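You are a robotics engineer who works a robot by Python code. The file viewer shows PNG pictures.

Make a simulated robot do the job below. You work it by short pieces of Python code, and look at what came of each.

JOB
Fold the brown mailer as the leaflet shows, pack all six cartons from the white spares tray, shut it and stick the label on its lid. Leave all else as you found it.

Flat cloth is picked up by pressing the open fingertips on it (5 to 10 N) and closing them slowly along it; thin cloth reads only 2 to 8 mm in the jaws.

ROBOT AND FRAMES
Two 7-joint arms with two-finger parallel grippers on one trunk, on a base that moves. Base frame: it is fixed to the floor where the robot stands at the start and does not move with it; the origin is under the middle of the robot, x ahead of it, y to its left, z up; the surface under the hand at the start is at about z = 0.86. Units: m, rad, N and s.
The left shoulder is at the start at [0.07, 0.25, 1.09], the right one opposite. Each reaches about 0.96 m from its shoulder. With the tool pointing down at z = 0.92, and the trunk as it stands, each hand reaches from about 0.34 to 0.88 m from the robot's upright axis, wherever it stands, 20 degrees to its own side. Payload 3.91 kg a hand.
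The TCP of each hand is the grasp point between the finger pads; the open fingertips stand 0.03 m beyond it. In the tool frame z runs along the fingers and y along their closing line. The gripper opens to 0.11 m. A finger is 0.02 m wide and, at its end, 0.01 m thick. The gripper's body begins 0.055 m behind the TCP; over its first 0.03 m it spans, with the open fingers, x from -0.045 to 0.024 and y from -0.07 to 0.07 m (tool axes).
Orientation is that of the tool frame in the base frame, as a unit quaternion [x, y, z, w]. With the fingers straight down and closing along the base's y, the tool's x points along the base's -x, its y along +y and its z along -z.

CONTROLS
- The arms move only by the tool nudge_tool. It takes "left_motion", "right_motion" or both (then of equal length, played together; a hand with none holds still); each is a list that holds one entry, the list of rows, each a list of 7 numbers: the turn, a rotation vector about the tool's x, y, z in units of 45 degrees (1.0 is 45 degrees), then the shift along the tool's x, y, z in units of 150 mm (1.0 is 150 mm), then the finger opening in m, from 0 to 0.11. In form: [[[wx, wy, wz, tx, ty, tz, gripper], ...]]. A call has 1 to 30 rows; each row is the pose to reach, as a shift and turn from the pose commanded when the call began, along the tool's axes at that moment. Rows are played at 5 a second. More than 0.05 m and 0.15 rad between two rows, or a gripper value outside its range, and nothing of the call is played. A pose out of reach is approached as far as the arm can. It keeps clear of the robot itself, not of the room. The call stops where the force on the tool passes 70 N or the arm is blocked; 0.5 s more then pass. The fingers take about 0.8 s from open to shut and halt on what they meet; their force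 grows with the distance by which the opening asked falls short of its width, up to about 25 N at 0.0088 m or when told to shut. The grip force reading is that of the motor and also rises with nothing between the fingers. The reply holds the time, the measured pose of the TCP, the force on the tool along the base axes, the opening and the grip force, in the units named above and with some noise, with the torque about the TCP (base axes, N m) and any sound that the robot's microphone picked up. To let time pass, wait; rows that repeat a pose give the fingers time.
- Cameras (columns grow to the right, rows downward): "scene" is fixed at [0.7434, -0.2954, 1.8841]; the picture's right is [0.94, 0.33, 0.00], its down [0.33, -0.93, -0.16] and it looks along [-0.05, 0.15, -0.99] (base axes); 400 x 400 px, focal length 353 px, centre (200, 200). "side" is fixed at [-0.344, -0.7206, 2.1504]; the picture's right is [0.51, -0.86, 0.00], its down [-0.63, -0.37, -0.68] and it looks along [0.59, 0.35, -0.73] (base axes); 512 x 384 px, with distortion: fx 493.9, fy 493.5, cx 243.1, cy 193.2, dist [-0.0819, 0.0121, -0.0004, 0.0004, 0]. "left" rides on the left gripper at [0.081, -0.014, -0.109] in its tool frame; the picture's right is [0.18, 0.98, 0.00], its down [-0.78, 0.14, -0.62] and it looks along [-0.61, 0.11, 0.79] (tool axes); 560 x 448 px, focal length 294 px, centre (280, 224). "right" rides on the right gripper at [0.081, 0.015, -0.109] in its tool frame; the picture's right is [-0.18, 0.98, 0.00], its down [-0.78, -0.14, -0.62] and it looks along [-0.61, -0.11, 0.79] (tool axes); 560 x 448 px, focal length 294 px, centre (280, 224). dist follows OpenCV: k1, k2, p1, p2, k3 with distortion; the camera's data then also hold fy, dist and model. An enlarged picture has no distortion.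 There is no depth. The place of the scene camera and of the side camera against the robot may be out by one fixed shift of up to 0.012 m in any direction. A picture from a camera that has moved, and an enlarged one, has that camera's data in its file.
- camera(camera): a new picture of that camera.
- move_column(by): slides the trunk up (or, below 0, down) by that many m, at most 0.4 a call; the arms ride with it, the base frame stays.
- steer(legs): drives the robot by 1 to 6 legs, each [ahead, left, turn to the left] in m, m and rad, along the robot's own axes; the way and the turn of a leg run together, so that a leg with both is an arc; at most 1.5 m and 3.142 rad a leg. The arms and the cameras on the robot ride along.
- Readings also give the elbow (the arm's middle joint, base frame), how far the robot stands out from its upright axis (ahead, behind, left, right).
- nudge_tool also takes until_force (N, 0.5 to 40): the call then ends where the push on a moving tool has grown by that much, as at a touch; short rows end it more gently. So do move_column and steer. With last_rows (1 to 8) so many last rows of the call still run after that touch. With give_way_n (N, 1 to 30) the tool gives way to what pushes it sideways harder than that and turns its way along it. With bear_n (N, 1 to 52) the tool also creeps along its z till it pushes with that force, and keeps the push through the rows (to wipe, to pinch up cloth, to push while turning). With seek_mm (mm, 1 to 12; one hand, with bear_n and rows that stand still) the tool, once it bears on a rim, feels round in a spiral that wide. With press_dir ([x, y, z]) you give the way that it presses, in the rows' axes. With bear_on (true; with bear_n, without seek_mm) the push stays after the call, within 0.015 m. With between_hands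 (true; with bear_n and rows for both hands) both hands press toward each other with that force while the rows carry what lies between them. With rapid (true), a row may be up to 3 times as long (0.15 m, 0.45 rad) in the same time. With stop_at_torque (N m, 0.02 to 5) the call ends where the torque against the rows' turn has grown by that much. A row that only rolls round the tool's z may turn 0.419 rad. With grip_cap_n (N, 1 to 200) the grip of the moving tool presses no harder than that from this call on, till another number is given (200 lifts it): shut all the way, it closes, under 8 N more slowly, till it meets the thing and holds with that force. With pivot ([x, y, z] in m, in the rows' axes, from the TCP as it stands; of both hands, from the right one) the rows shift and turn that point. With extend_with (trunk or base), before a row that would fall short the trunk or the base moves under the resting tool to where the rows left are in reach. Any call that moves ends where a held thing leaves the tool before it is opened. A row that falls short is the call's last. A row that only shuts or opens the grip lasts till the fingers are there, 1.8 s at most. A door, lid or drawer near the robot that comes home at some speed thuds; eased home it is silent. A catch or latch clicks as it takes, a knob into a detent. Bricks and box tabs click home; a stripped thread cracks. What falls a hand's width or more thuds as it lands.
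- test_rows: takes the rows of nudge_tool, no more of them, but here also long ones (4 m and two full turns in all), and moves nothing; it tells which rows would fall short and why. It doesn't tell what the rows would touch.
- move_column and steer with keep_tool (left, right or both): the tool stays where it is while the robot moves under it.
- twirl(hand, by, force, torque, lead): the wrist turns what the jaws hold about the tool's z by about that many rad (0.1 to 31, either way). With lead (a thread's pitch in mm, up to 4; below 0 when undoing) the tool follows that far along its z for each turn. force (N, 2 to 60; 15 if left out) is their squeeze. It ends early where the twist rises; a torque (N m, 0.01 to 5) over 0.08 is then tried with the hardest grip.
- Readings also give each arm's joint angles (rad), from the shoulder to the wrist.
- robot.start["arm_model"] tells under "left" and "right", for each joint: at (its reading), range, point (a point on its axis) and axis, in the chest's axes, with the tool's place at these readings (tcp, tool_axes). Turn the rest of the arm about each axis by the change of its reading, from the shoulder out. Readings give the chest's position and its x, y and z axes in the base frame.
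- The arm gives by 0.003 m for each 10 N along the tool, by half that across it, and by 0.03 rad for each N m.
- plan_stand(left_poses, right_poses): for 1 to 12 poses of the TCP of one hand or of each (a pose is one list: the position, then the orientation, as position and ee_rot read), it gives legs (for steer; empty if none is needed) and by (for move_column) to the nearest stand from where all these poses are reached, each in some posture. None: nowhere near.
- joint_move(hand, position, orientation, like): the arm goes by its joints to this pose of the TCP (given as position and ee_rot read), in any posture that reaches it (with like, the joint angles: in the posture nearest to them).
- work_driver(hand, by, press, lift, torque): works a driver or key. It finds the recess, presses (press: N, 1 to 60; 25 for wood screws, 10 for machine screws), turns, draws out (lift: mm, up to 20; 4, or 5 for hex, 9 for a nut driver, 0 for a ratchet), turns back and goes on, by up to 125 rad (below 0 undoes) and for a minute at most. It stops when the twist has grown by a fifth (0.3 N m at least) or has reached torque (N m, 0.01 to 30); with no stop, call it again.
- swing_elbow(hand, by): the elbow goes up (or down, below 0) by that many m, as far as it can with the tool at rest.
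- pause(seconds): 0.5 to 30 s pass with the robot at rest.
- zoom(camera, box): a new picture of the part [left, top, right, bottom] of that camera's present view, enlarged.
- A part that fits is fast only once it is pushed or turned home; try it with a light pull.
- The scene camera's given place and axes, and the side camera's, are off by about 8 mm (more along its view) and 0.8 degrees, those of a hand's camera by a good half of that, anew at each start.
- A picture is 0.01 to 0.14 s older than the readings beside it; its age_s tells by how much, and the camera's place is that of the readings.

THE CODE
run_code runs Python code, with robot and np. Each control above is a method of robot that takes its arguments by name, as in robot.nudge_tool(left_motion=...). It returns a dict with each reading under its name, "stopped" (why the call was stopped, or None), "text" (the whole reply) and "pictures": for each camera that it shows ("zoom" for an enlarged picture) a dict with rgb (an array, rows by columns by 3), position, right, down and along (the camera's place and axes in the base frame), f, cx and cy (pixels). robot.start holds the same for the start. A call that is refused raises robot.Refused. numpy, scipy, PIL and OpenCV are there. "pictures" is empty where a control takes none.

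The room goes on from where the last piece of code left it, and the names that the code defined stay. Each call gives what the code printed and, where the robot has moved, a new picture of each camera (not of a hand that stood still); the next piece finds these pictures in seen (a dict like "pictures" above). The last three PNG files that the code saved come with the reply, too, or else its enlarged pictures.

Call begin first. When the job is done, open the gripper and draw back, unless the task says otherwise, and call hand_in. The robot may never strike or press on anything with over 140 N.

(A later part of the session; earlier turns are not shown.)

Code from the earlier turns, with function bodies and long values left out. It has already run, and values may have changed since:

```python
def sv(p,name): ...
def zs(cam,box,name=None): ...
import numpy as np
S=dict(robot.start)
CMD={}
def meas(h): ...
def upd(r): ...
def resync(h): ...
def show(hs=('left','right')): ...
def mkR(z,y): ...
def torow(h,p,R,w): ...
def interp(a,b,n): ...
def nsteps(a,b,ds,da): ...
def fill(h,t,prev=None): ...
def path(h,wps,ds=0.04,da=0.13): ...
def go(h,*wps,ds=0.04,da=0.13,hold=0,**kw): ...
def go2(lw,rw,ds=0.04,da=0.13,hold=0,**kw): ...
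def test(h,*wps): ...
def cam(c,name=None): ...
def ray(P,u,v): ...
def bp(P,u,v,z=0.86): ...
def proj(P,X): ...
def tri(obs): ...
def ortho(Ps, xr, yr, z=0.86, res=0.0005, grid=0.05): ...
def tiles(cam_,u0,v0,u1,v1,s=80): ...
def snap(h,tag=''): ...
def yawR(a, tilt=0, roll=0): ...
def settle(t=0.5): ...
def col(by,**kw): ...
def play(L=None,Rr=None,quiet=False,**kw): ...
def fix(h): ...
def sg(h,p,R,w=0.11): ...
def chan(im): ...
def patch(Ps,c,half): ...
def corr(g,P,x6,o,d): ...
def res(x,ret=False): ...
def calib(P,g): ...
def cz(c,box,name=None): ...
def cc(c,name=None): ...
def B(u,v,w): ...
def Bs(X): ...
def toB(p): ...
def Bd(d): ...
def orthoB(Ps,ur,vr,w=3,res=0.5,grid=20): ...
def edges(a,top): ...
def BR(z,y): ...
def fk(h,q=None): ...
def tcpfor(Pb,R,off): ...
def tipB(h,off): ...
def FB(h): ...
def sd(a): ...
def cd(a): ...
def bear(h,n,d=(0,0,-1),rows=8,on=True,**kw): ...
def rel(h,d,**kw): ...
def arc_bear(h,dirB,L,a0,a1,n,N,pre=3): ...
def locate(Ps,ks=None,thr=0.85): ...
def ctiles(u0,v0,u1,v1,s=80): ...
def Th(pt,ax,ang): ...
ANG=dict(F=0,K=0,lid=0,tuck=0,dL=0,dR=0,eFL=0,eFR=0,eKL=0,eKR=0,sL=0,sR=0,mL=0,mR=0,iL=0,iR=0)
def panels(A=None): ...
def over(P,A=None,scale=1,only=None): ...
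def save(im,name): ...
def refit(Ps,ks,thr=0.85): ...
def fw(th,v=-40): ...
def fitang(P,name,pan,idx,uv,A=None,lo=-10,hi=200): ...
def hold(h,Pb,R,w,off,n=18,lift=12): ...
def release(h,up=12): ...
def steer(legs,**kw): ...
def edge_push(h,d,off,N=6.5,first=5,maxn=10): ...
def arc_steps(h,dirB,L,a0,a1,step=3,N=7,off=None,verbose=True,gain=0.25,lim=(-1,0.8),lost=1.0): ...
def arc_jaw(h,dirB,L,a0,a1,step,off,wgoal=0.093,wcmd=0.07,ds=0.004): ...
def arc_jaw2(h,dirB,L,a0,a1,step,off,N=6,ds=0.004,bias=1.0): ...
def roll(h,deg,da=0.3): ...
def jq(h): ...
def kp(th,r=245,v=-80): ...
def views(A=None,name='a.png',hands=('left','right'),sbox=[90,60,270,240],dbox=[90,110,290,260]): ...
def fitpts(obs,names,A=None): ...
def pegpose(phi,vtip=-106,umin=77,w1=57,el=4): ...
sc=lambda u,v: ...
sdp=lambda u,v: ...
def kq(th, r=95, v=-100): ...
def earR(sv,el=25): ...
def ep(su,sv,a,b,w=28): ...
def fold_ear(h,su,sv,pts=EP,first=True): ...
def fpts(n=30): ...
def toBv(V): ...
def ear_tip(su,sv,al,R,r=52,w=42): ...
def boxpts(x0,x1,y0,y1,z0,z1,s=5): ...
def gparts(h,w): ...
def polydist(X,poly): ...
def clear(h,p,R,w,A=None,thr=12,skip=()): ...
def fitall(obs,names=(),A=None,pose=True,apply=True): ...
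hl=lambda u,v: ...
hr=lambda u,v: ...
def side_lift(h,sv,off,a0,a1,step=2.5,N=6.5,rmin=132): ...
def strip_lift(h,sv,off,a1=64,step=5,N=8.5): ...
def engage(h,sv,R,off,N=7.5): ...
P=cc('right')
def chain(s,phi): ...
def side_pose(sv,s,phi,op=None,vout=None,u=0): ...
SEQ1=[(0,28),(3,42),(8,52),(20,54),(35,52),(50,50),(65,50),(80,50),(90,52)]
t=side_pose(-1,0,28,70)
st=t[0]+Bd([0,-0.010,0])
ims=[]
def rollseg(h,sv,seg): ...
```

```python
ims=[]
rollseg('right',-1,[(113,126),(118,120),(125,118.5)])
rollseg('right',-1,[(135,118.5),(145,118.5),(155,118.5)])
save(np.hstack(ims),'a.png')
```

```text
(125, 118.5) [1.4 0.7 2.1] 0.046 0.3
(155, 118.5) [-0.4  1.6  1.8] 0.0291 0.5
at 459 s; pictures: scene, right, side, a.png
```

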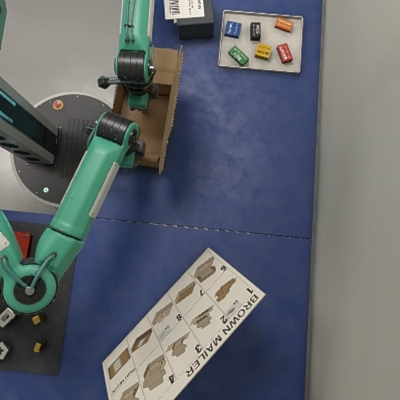

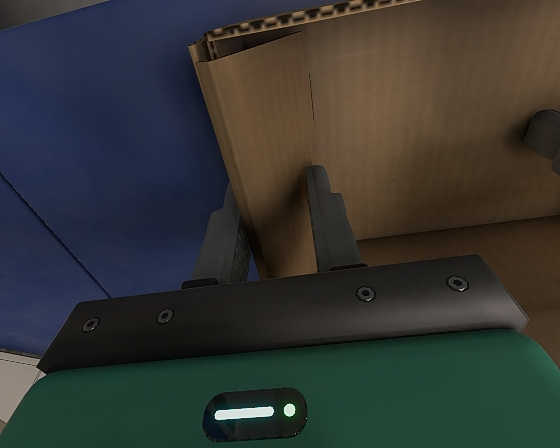

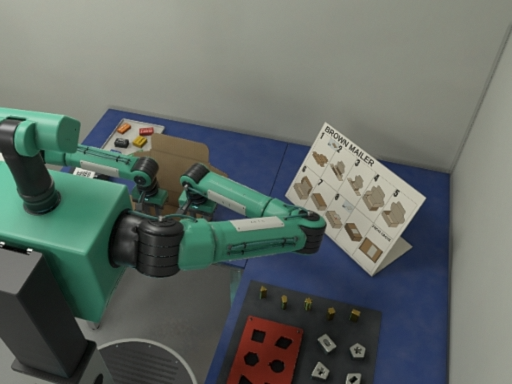

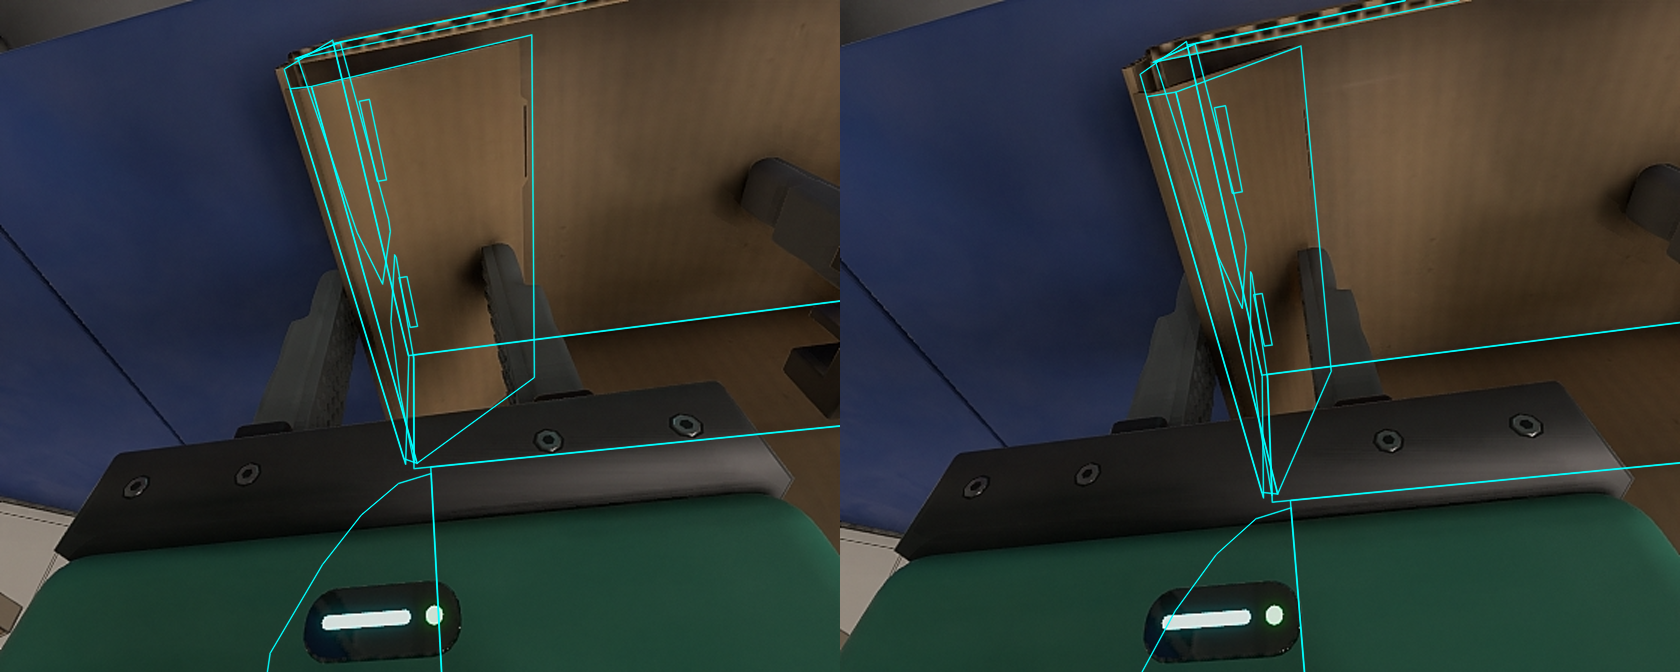

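```python
ims=[]
rollseg('right',-1,[(162,118),(168,118)])
rollseg('right',-1,[(174,117.5)])
rollseg('right',-1,[(180,117.5)])
save(np.hstack(ims[1:]),'a.png')
```

```text
(168, 118) [1.3 1.8 0.9] 0.0196 1.5
(174, 117.5) [ 2.4 -0.7  0.5] 0.0129 1.9
(180, 117.5) [2.  3.3 2.7] 0.0108 3.2
at 462 s; pictures: scene, right, side, a.png
```

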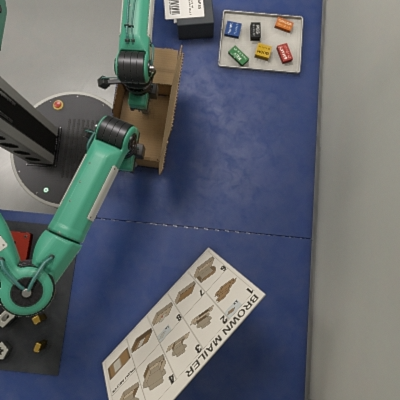

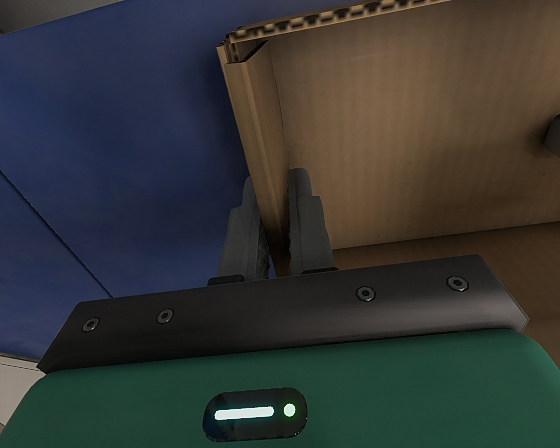

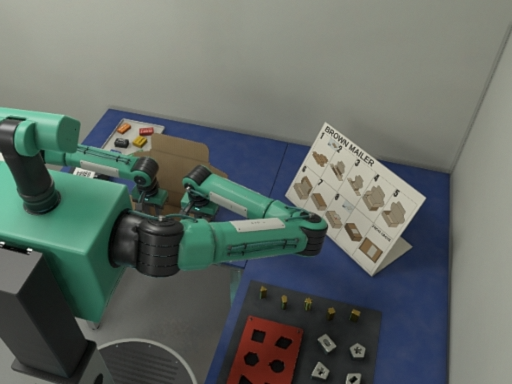

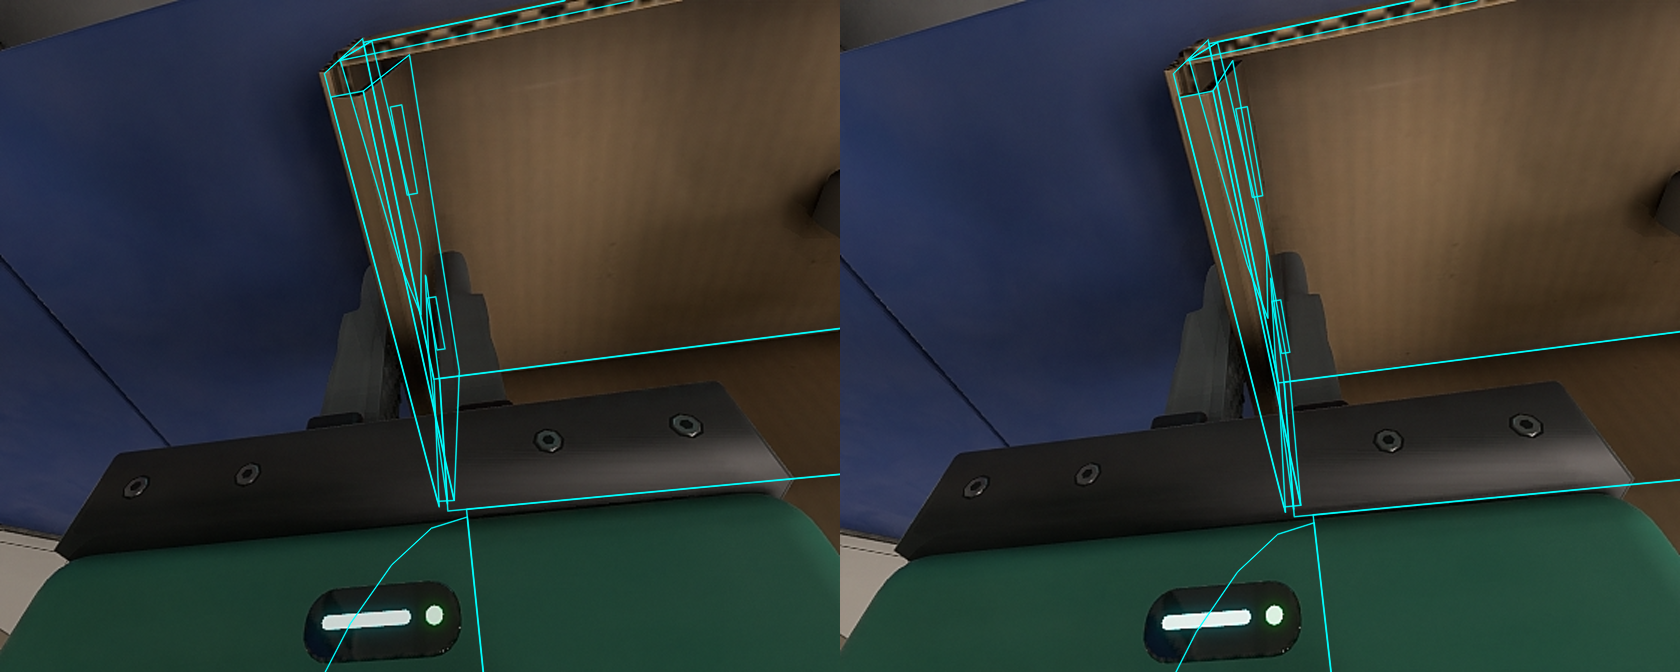

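```python
for w in (0.0075,0.005):
    r=go('right',(None,None,w),hold=4); print(FB('right').round(1),S['right_width'],S['right_grasp_force'])
    if 'click' in r['text']: break
print(r['text'])
zs('right',[190,10,340,130],'a.png')
```

```text
[ 3.4  3.  -0.6] 0.0091 7.9
[3.  4.7 0. ] 0.0086 9.6
time: 464.3
left_position: [0.4451, 0.0935, 0.8927]
left_ee_rot: [-0.1, 0.995, -0.001, -0.001]
left_wrist_force: [-2.1, 2.3, 25.5]
left_mean force: [-1.86, 2.34, 25.02]
left_still pressing with: 25
left_torque: [0.09, 0.02, -0.01]
left_width: 0.03
left_grasp_force: 0.1
left_joint angles: [1.18, 0.278, -1.634, 1.812, 1.162, -1.501, 1.494]
left_elbow: [0.3238, 0.4397, 1.1174]
right_position: [0.4782, -0.0847, 0.917]
right_ee_rot: [-0.103, 0.995, 0.0, 0.001]
right_wrist_force: [2.0, 5.2, 0.0]
right_mean force: [2.33, 4.56, 0.48]
right_torque: [-0.12, -0.03, -0.08]
right_width: 0.0086
right_grasp_force: 9.6
right_joint angles: [1.023, 0.899, -1.415, 2.154, -2.007, 1.522, -1.84]
right_elbow: [0.4294, -0.451, 1.1315]
right joints allow a turn about the tool's z of: [5.061, -1.222]
trunk travel left (down, up): [-0.703, 0.237]
robot x, y, heading: [0.0021, 0.0014, 0.269]
stands out: [0.515, 0.29, 0.401, 0.624]
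chest position: [0.003, 0.0011, 1.2679]
chest axes: [[0.9644, 0.2644, -0.0021], [-0.2644, 0.9644, -0.0001], [0.002, 0.0006, 1.0]]
at 464 s; pictures: scene, side, a.png
```

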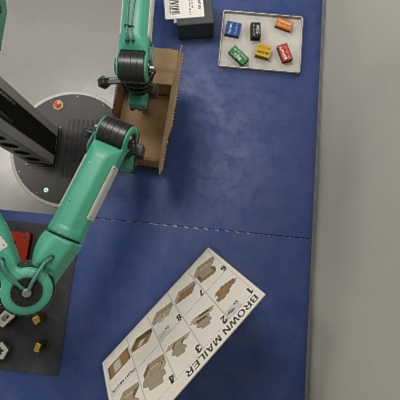

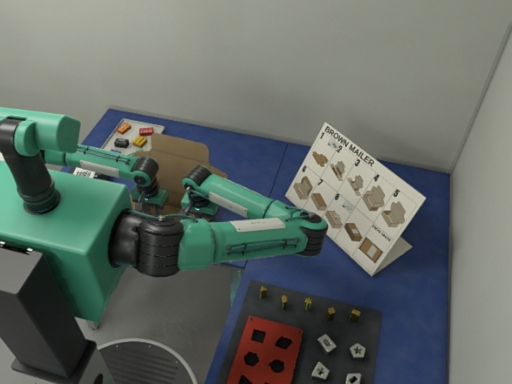

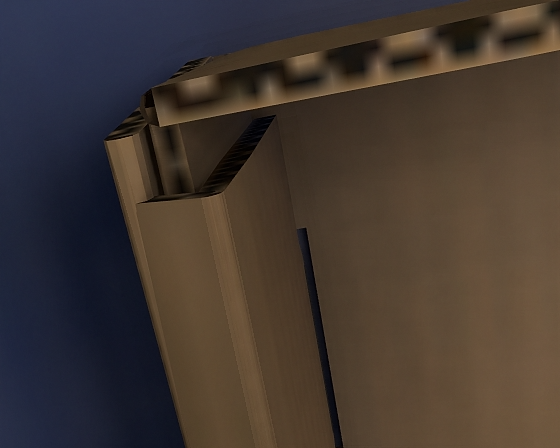

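```python
r=go('right',(None,None,0.0),hold=5); print(FB('right').round(1),S['right_width'],S['right_grasp_force'],list(r.keys()))
a=zs('right',[190,10,340,130])['rgb']
r=go('right',(None,None,0.018),hold=5); print(FB('right').round(1),S['right_width'],S['right_grasp_force'])
b=zs('right',[190,10,340,130])['rgb']; save(np.hstack([a,b]),'a.png')
```

```text
[3.3 3.2 0.4] 0.0083 24.6 ['stopped', 'text', 'time', 'left_position', 'left_ee_rot', 'left_wrist_force', 'left_mean force', 'left_still pressing with', 'left_torque', 'left_width', 'left_grasp_force', 'left_joint angles', 'left_elbow', 'right_position', 'right_ee_rot', 'right_wrist_force', 'right_mean force', 'right_torque', 'right_width', 'right_grasp_force', 'right_joint angles', 'right_elbow', "right joints allow a turn about the tool's z of", 'trunk travel left (down, up)', 'robot x, y, heading', 'stands out', 'chest position', 'chest axes', 'pictures']
[ 0.5  1.9 -1. ] 0.0186 0.8
at 468 s; pictures: scene, right, side, a.png
```

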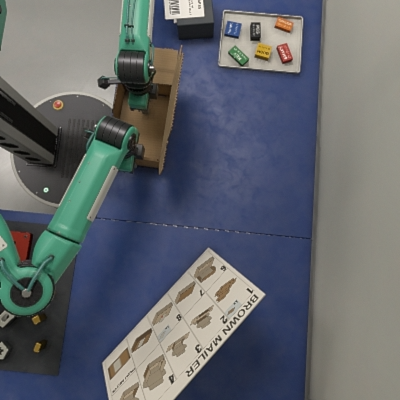

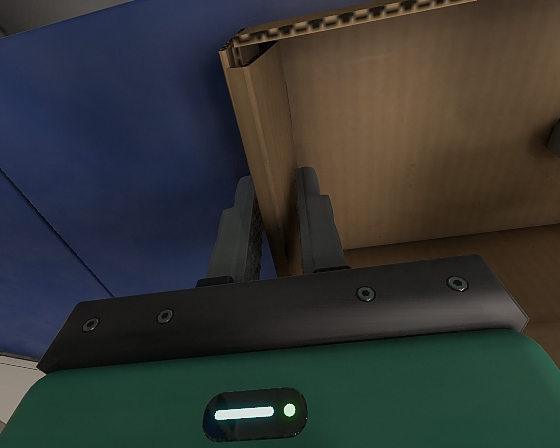

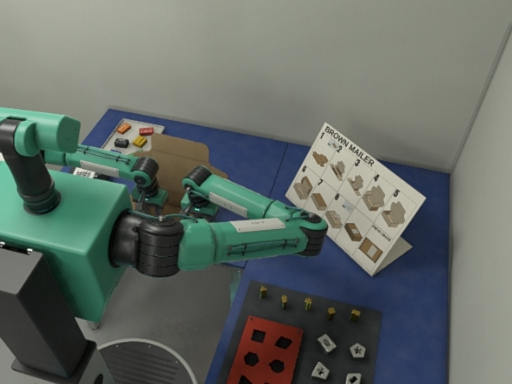

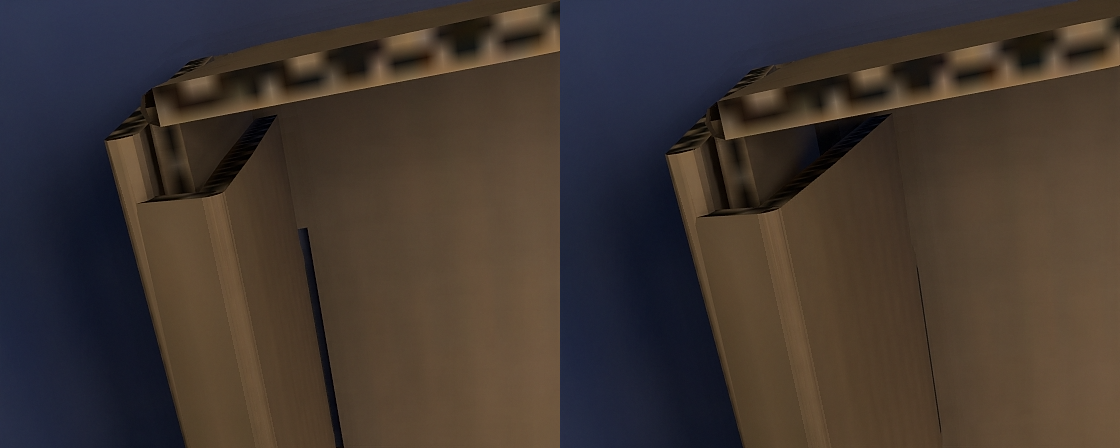

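```python
r=go('right',(None,None,0.0075),hold=5); print(FB('right').round(1),S['right_width'],S['right_grasp_force'],toB(meas('right')[0]))
ims=[]
Pz=cz('right',[190,10,340,130]); ims.append(over(Pz,{'sR':90,'mR':90,'iR':90}))
for i in range(3):
    r=rel('right',(0,0,-2.2),hold=3); print(FB('right').round(1),S['right_width'],S['right_grasp_force'],toB(meas('right')[0]))
    Pz=cz('right',[190,10,340,130]); ims.append(Pz['rgb'])
    if 'click' in r['text']: break
while len(ims)<4: ims.append(ims[-1]*0)
save(np.vstack([np.hstack(ims[:2]),np.hstack(ims[2:])]),'a.png')
```

```text
[-0.7  3.8 -1.3] 0.0092 4.4 [  -3.0553 -112.5796   56.2   ]
[-3.6  3.5  3.9] 0.0091 4.0 [  -2.6764 -114.191    54.9   ]
[-1.5  2.7  6.2] 0.0091 4.2 [  -1.3179 -113.5551   56.2   ]
[-0.1  1.1  6.1] 0.0092 4.3 [  -2.313  -112.9388   51.9   ]
at 472 s; pictures: scene, right, side, a.png
```

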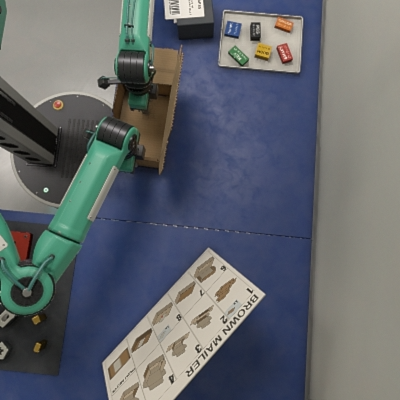

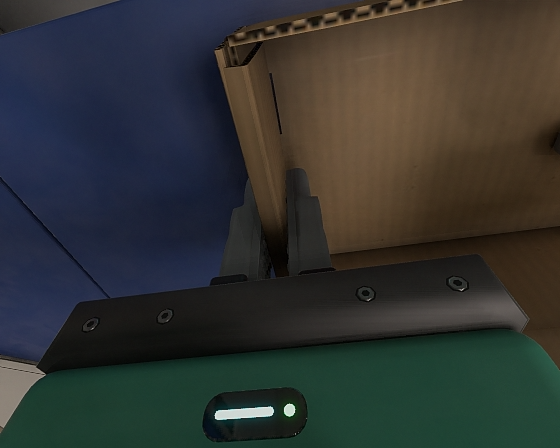

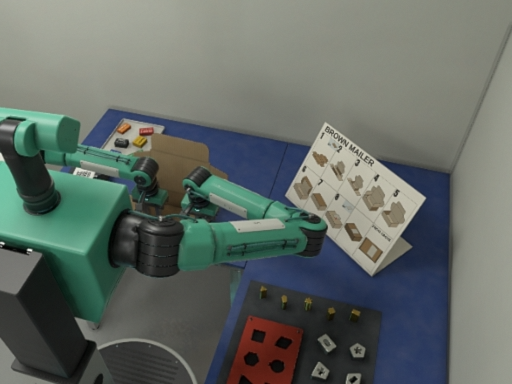

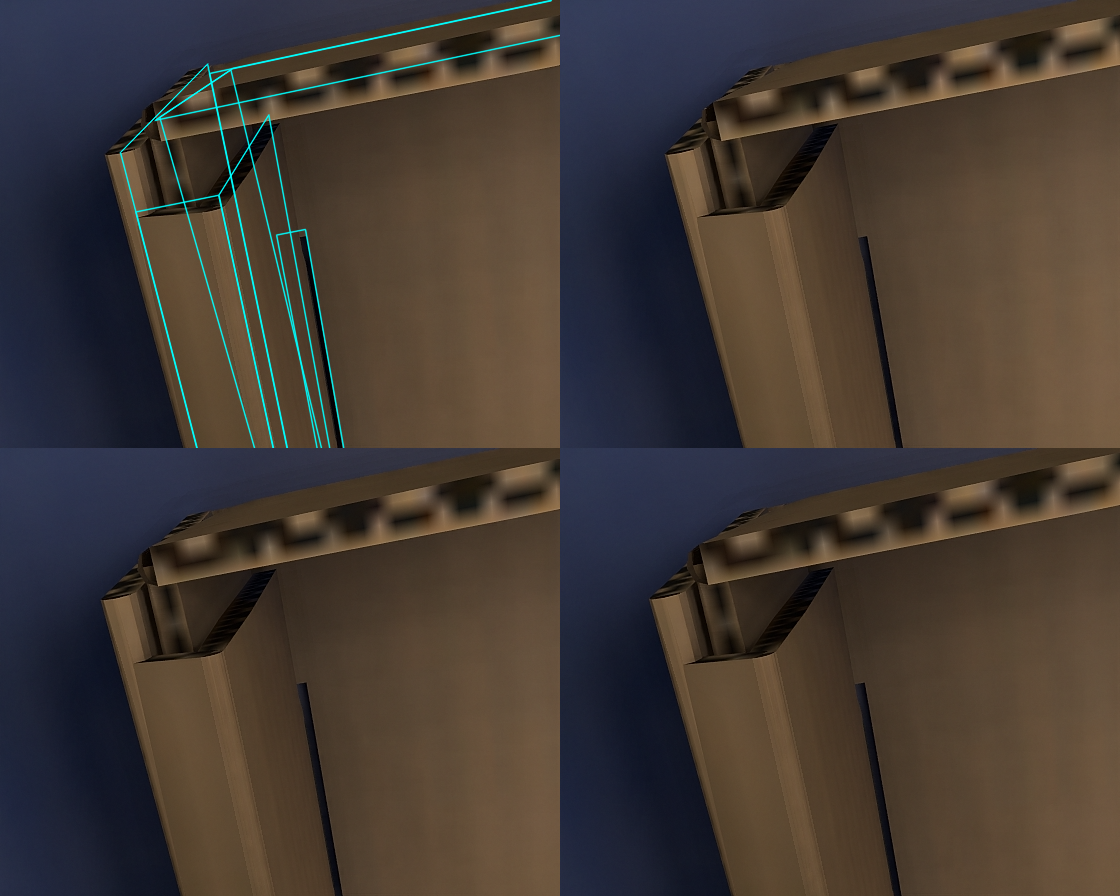

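```python
release('left',20); go('left',(B(0,80,150),None,0.11))
RLk=BR([0,-sd(35),-cd(35)],[1,0,0])
go('left',(B(-10,90,150),BR([0,0,-1],[1,0,0])),(B(-10,70,120),RLk),hold=2)
Pl=cc('left'); q=proj(Pl,Bs([[-60,-108,3],[60,-108,3],[0,-108,73]])); print(q)
c=q[0]; a=cz('left',[int(c[0])-20,int(c[1])-30,int(c[0])+60,int(c[1])+34])
c=q[1]; b=cz('left',[int(c[0])-60,int(c[1])-30,int(c[0])+20,int(c[1])+34])
save(np.hstack([a['rgb'],b['rgb']]),'a.png')
```

```text
[[223.8969 167.0341]
 [326.346  184.324 ]
 [268.8765 234.0891]]
at 479 s; pictures: scene, left, side, a.png
```

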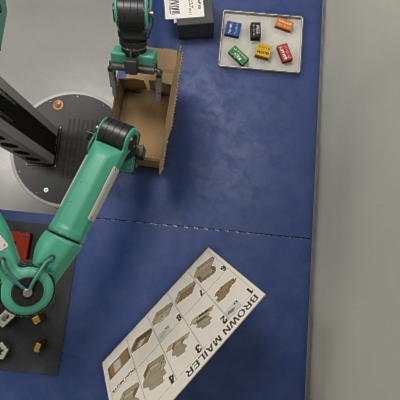

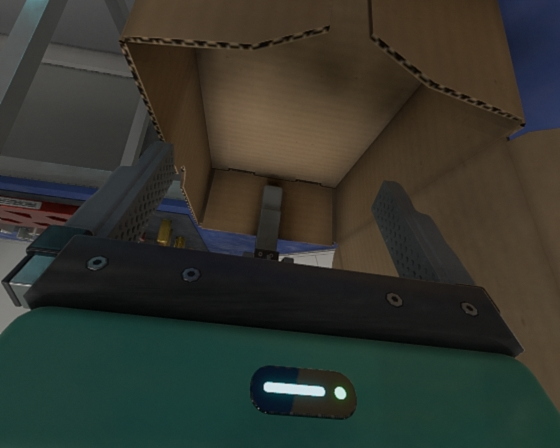

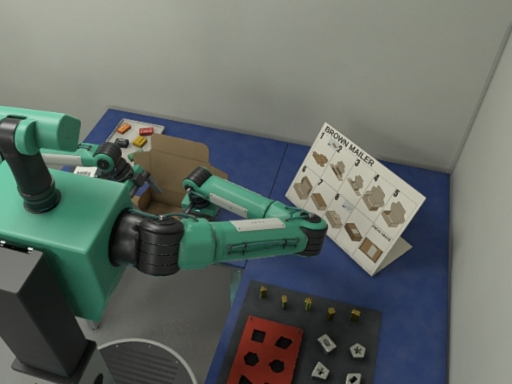

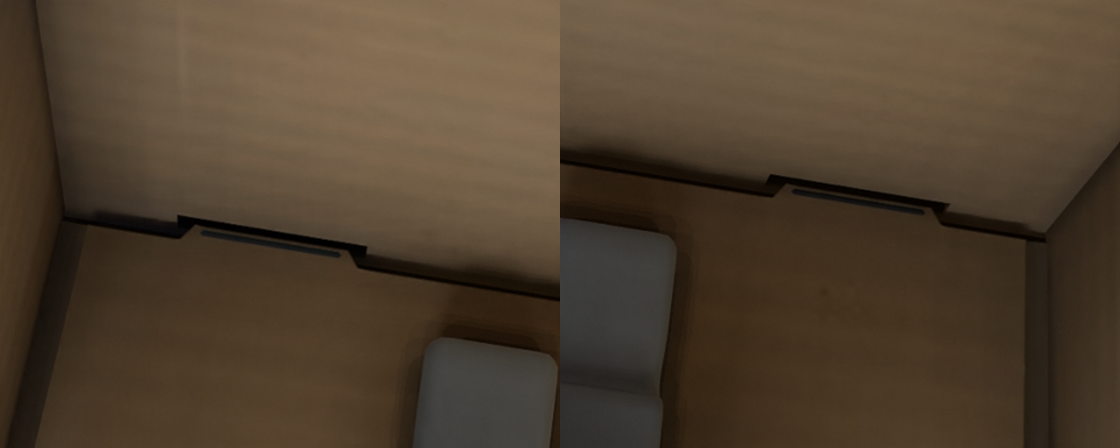

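```python
ANG.update(sR=90,mR=90,iR=90)
ims=[]
for X in ([-68,-110,73],[68,-110,73],[-50,-108,3],[50,-108,3]):
    c=proj(Pl,Bs(X))[0]; a=cz('left',[int(c[0])-25,int(c[1])-20,int(c[0])+25,int(c[1])+20])
    im=over(a,None,only=['iR','F','K','slot1R','slot-1R']); ims.append(im[::-1,::-1])
save(np.vstack([np.hstack(ims[:2]),np.hstack(ims[2:])]),'a.png')
c=proj(cc('side'),Bs([60,-113,73]))[0]; print(c)
zs('side',[int(c[0])-32,int(c[1])-24,int(c[0])+32,int(c[1])+24],'b.png')
c=proj(cc('scene'),Bs([60,-113,73]))[0]
zs('scene',[int(c[0])-25,int(c[1])-25,int(c[0])+25,int(c[1])+25],'c.png')
```

```text
[208.3258 204.7296]
at 479 s; pictures: a.png, b.png, c.png
```

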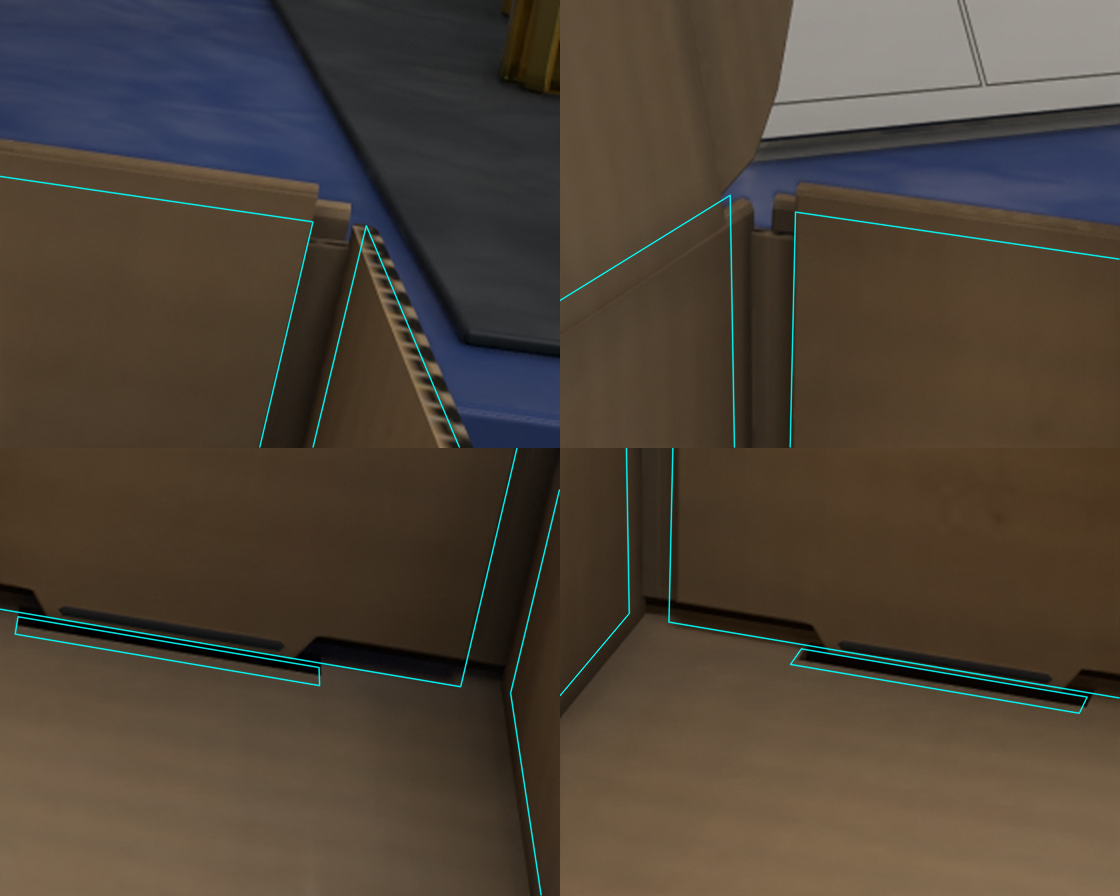

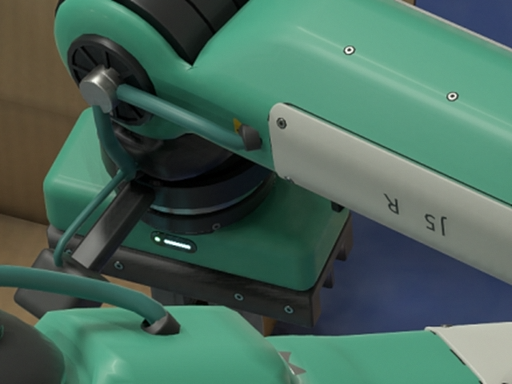

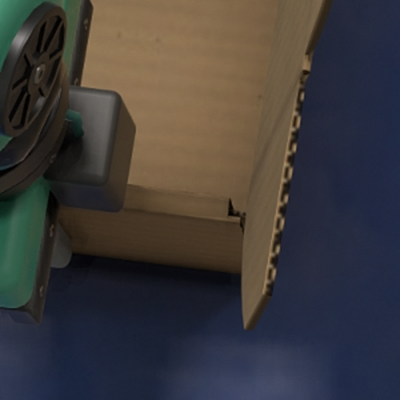

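```python
def pressR(sv,yaw=45,el=20):
    z=np.array([cd(el)*sd(yaw),sv*cd(el)*cd(yaw),-sd(el)]); x=np.array([0,0,1.]); return BR(z,np.cross(z,x))
RQ=pressR(-1); OFQ=(-10,0,30); print(RQ.as_matrix()[:,0])
pq=tcpfor((-50,-110.5,88),RQ,OFQ)
print(clear('left',tcpfor((-50,-110.5,76),RQ,OFQ),RQ,0))
def hh(pl,Rl,wl,pr,Rr_,wr):
    from scipy.spatial import cKDTree
    A=gparts('left',wl);Bq=gparts('right',wr); out=[]
    for k,Q in A.items():
        for k2,Q2 in Bq.items():
            d=cKDTree(pr*1000+Rr_.apply(Q2)).query(pl*1000+Rl.apply(Q))[0].min()
            if d<35: out.append('L%s-R%s %.0f'%(k,k2,d))
    return out
print(hh(pq,RQ,0,*CMD['right']))
test('left',(B(-60,20,150),BR([0,-sd(50),-cd(50)],[-1,0,0]) if False else None),(tcpfor((-80,-40,110),RQ,OFQ),RQ),(pq,))
jq('left'); jq('right')
```

```text
[ 0.2861 -0.1873  0.9397]
['fing-F 10', 'fing-eFR 5', 'fing-sR 1', 'fing-mR 1', 'fing-iR 1']
['Lfing-Rfing 28', 'Lfing-Rbody 14', 'Lfing-Rcam 16', 'Lbody-Rcam 2', 'Lcam-Rcam 33']
every row is in reach
left q [1.119, 0.574, -1.475, 2.058, 1.279, -1.007, -0.209] elbow,wrist [[-98.0, 539.0, 261.0], [-15.0, 178.0, 267.0]]
right q [1.012, 0.897, -1.422, 2.147, -2.023, 1.513, -1.843] elbow,wrist [[-122.0, -465.0, 271.0], [-6.0, -115.0, 242.0]]
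at 479 s; pictures: scene, side
```

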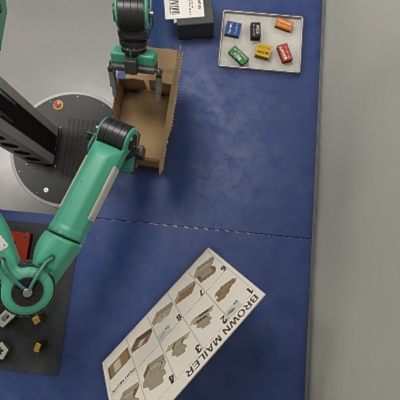

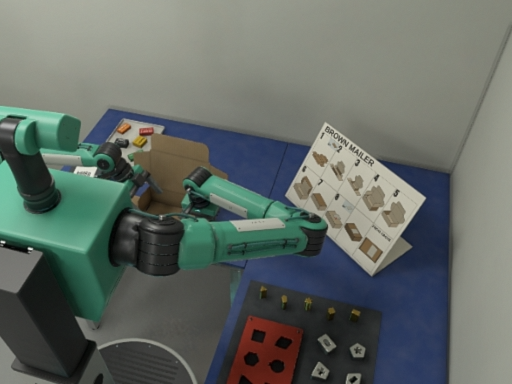

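```python
for yaw in (20,30,40,70,90):
    for el in (12,18):
        R=pressR(-1,yaw,el); p=tcpfor((-54,-110.5,80),R,OFQ)
        print(yaw,el,hh(p,R,0,*CMD['right']),clear('left',tcpfor((-54,-110.5,74),R,OFQ),R,0,skip=('eFR','sR','mR','iR')))
```

```text
20 12 ['Lfing-Rfing 33', 'Lfing-Rbody 21', 'Lbody-Rbody 23', 'Lbody-Rcam 32'] ['fing-F 5', 'body-F -1', 'wrist-F 4']
20 18 ['Lfing-Rfing 33', 'Lfing-Rbody 20', 'Lfing-Rcam 34', 'Lbody-Rbody 17', 'Lbody-Rcam 23'] ['fing-F 7', 'body-F -1']
30 12 ['Lfing-Rfing 33', 'Lfing-Rbody 21', 'Lbody-Rbody 32', 'Lbody-Rcam 27'] ['fing-F 5', 'body-F -1']
30 18 ['Lfing-Rfing 32', 'Lfing-Rbody 20', 'Lfing-Rcam 32', 'Lbody-Rbody 27', 'Lbody-Rcam 17'] ['fing-F 7', 'body-F -1']
40 12 ['Lfing-Rfing 34', 'Lfing-Rbody 21', 'Lbody-Rcam 23'] ['fing-F 4', 'body-F 4']
40 18 ['Lfing-Rfing 32', 'Lfing-Rbody 20', 'Lfing-Rcam 28', 'Lbody-Rcam 14'] ['fing-F 6']
70 12 ['Lfing-Rbody 24', 'Lfing-Rcam 35', 'Lbody-Rcam 22'] ['fing-F 4']
70 18 ['Lfing-Rfing 35', 'Lfing-Rbody 22', 'Lfing-Rcam 26', 'Lbody-Rcam 12', 'Lcam-Rcam 31'] ['fing-F 6']
90 12 ['Lfing-Rbody 27', 'Lbody-Rcam 26'] ['fing-F 4']
90 18 ['Lfing-Rbody 25', 'Lfing-Rcam 29', 'Lbody-Rcam 17'] ['fing-F 7']
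at 479 s; pictures: none, as the robot has not moved
```

```python
RQ=pressR(-1,50,14)
W=[(B(-90,130,190),BR([0,0,-1],[1,0,0]),0.0),(None,BR([0,0,-1],[0,-1,0])),(None,BR([0,0,-1],[-.64,-.77,0])),(tcpfor((-95,20,130),RQ,OFQ),RQ),(tcpfor((-80,-85,92),RQ,OFQ),),(tcpfor((-52,-110.5,86),RQ,OFQ),)]
r=test('left',*W)
if 'every row' in r['text']:
    go('left',*W[:4]); jq('left'); fix('left')
    go('left',*W[4:],ds=0.015,hold=2); jq('left'); print(tipB('left',OFQ),FB('left'),FB('right'))
    Pz=cz('right',[150,0,400,200]); save(over(Pz,None,1.5,only=['iR','F','mR']),'a.png')
```

```text
left hand would fall short: row 4 (row 4: joint 4 at its end (1 is at the shoulder); short by 0.053 m and 0.82 rad; another posture of the arm reaches the last pose; with extend_with the robot looks for a place from which the rows are in reach)
at 479 s; pictures: scene, side
```

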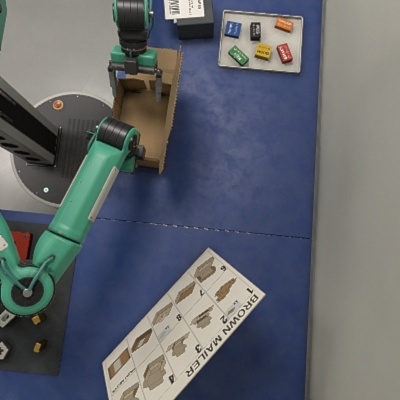

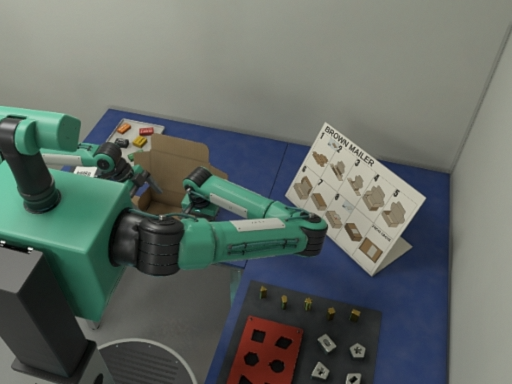

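```python
Rm=BR([0,-sd(45),-cd(45)],[-.3,-1,0.6])
W=[(B(-40,90,190),BR([0,0,-1],[1,0,0]),0.0),(None,BR([0,0,-1],[0,-1,0])),(B(-40,60,170),BR([0,0,-1],[-.64,-.77,0])),(tcpfor((-60,-25,110),RQ,OFQ),RQ),(tcpfor((-75,-85,92),RQ,OFQ),),(tcpfor((-52,-110.5,86),RQ,OFQ),)]
P_=path('left',W)
for t in P_[::3]:
    c=hh(*t,*CMD['right'])+clear('left',*t)
    if c: print(toB(t[0]).round(),c)
r=test('left',*W)
```

```text
[-95. -68. 109.] ['Lfing-Rcam 28']
every row is in reach
at 479 s; pictures: scene, side
```

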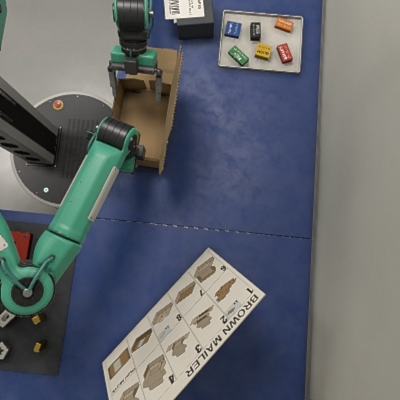

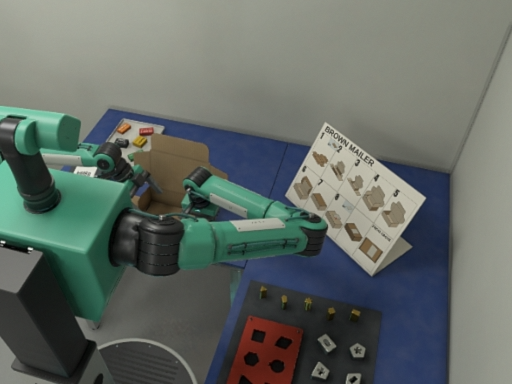

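```python
r=go('left',*W[:4]); jq('left'); fix('left')
go('left',*W[4:],ds=0.015,hold=2); jq('left'); print(tipB('left',OFQ),FB('left'),FB('right'))
Pz=cz('right',[130,0,430,240]); Pl=cc('left'); save(np.hstack([over(Pz,None,1.5,only=['iR','F','mR']),over(Pl,None,1.5)]),'a.png')
```

```text
left q [1.054, 0.309, -2.004, 2.264, -0.524, -1.33, -1.538] elbow,wrist [[-72.0, 445.0, 209.0], [-225.0, 111.0, 163.0]]
left q [0.998, 0.089, -1.953, 2.047, -0.473, -1.332, -1.555] elbow,wrist [[-68.0, 357.0, 189.0], [-219.0, 22.0, 149.0]]
[ -52.2331 -111.9513   84.1307] [ 0.8972 -0.5958  1.    ] [0.2979 0.4486 4.8   ]
at 490 s; pictures: scene, left, side, a.png
```

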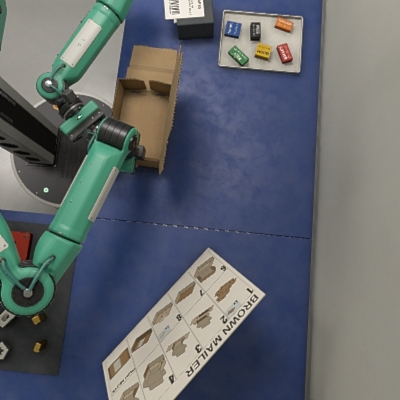

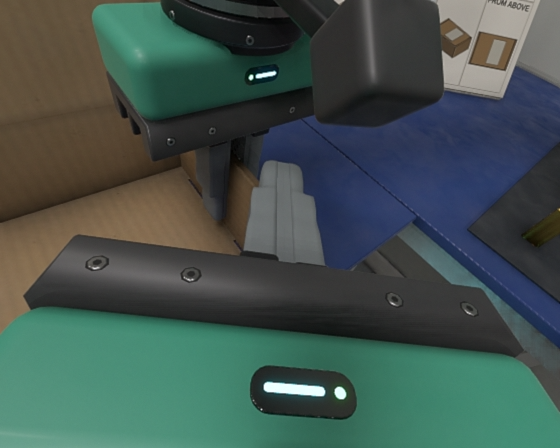

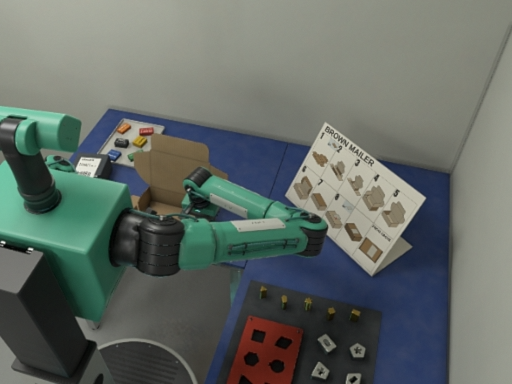

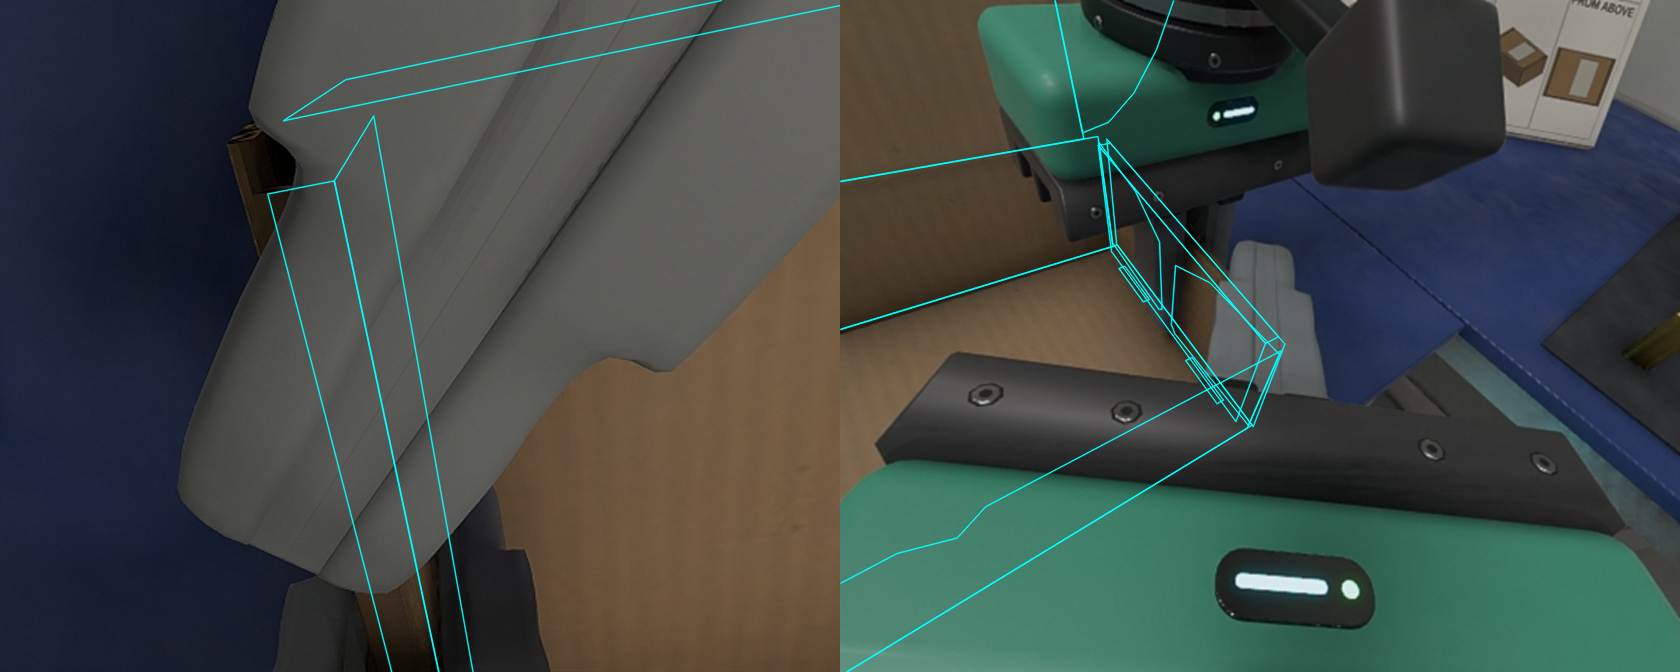

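```python
rel('left',(0,2,0))
r=rel('left',(0,0,-12),ds=0.001,until_force=5); print(tipB('left',OFQ).round(1),FB('left').round(1),FB('right').round(1),S['right_width'],S['right_grasp_force'])
for i in range(5):
    if 'click' in r['text']: break
    r=rel('left',(0,0,-1.6),hold=3); print(tipB('left',OFQ).round(1),FB('left').round(1),FB('right').round(1),S['right_width'],S['right_grasp_force'])
    if FB('left')[2]>18: break
zs('left',[170,130,320,250],'a.png')
```

```text
>> stopped in row 12 (left hand): the force on the tool changed by as much as was asked; the commanded pose now lies on the row's line, as far along as the tool got
STOPPED stopped in row 12 (left hand): the force on the tool changed by as much as was asked; the commanded pose now lies on the row's line, as far along as the tool got
[ -53.1 -110.2   78.5] [ 0.7 -0.2  0.5] [0.1 0.5 0.5] 0.0091 4.1
[ -50.9 -111.2   79. ] [-0.2  1.1  4.3] [ 1.  -1.4  0.1] 0.0091 4.0
[ -51.  -111.1   78.8] [0.1 1.4 6.9] [ 1.3 -0.9 -0.1] 0.0091 3.9
[ -51.5 -111.6   76.8] [-0.3  2.4 12.5] [ 0.8 -1.8  0.5] 0.0092 3.6
[ -51.6 -111.7   75.5] [-0.   1.9 14.1] [ 2.5 -2.1 -0.2] 0.0093 5.5
  >> heard: click, click
[ -51.6 -109.8   74.3] [-0.9  5.  16.4] [ 1.8 -2.2 -0.3] 0.0094 5.4
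at 498 s; pictures: scene, left, side, a.png
```

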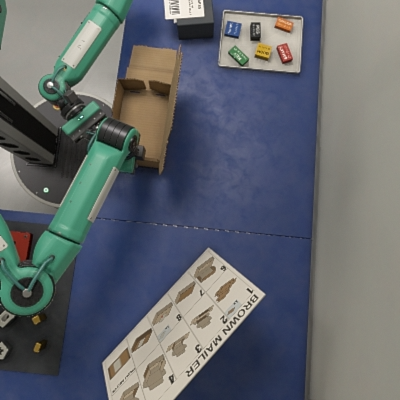

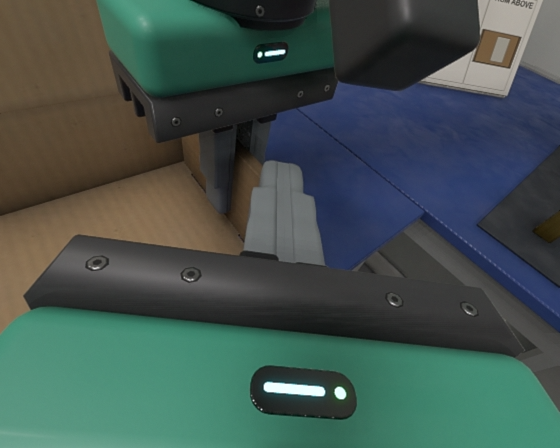

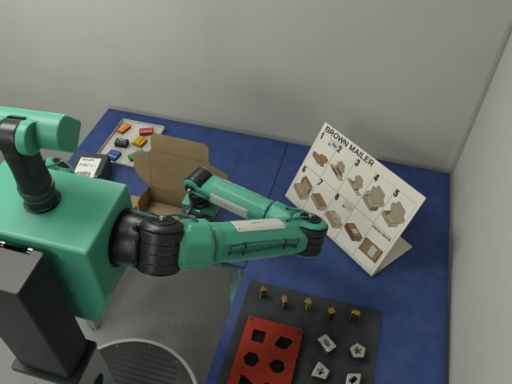

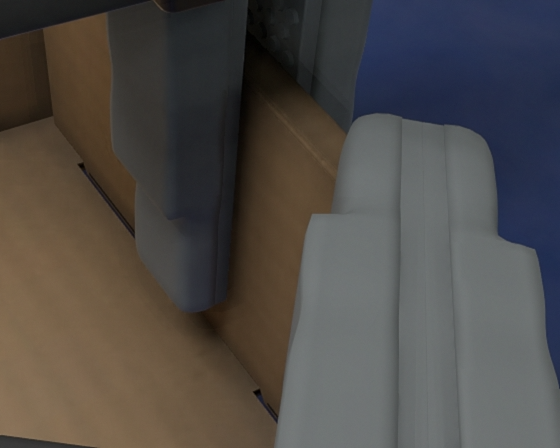

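```python
resync('left'); rel('left',(0,0,14),ds=0.005)
go('right',(None,None,0.03),hold=4); print(FB('right'))
a=zs('left',[150,110,320,246])['rgb']; 
go('left',(tcpfor((-75,-80,95),RQ,OFQ),RQ),W[3],ds=0.02)
b=cz('right',[170,0,370,160]); save(np.hstack([a,over(b)]),'a.png')
go('left',W[2],(B(-40,90,190),BR([0,0,-1],[0,-1,0])),(None,BR([0,0,-1],[1,0,0])),(B(-30,200,200),BR([0,0,-1],[0,1,0]))); jq('left')
```

```text
[-0.0655 -0.8036  0.9   ]
left q [1.48, 0.644, -1.534, 2.192, 1.515, -1.604, 1.484] elbow,wrist [[-81.0, 565.0, 383.0], [-29.0, 198.0, 391.0]]
at 512 s; pictures: scene, right, left, side, a.png
```

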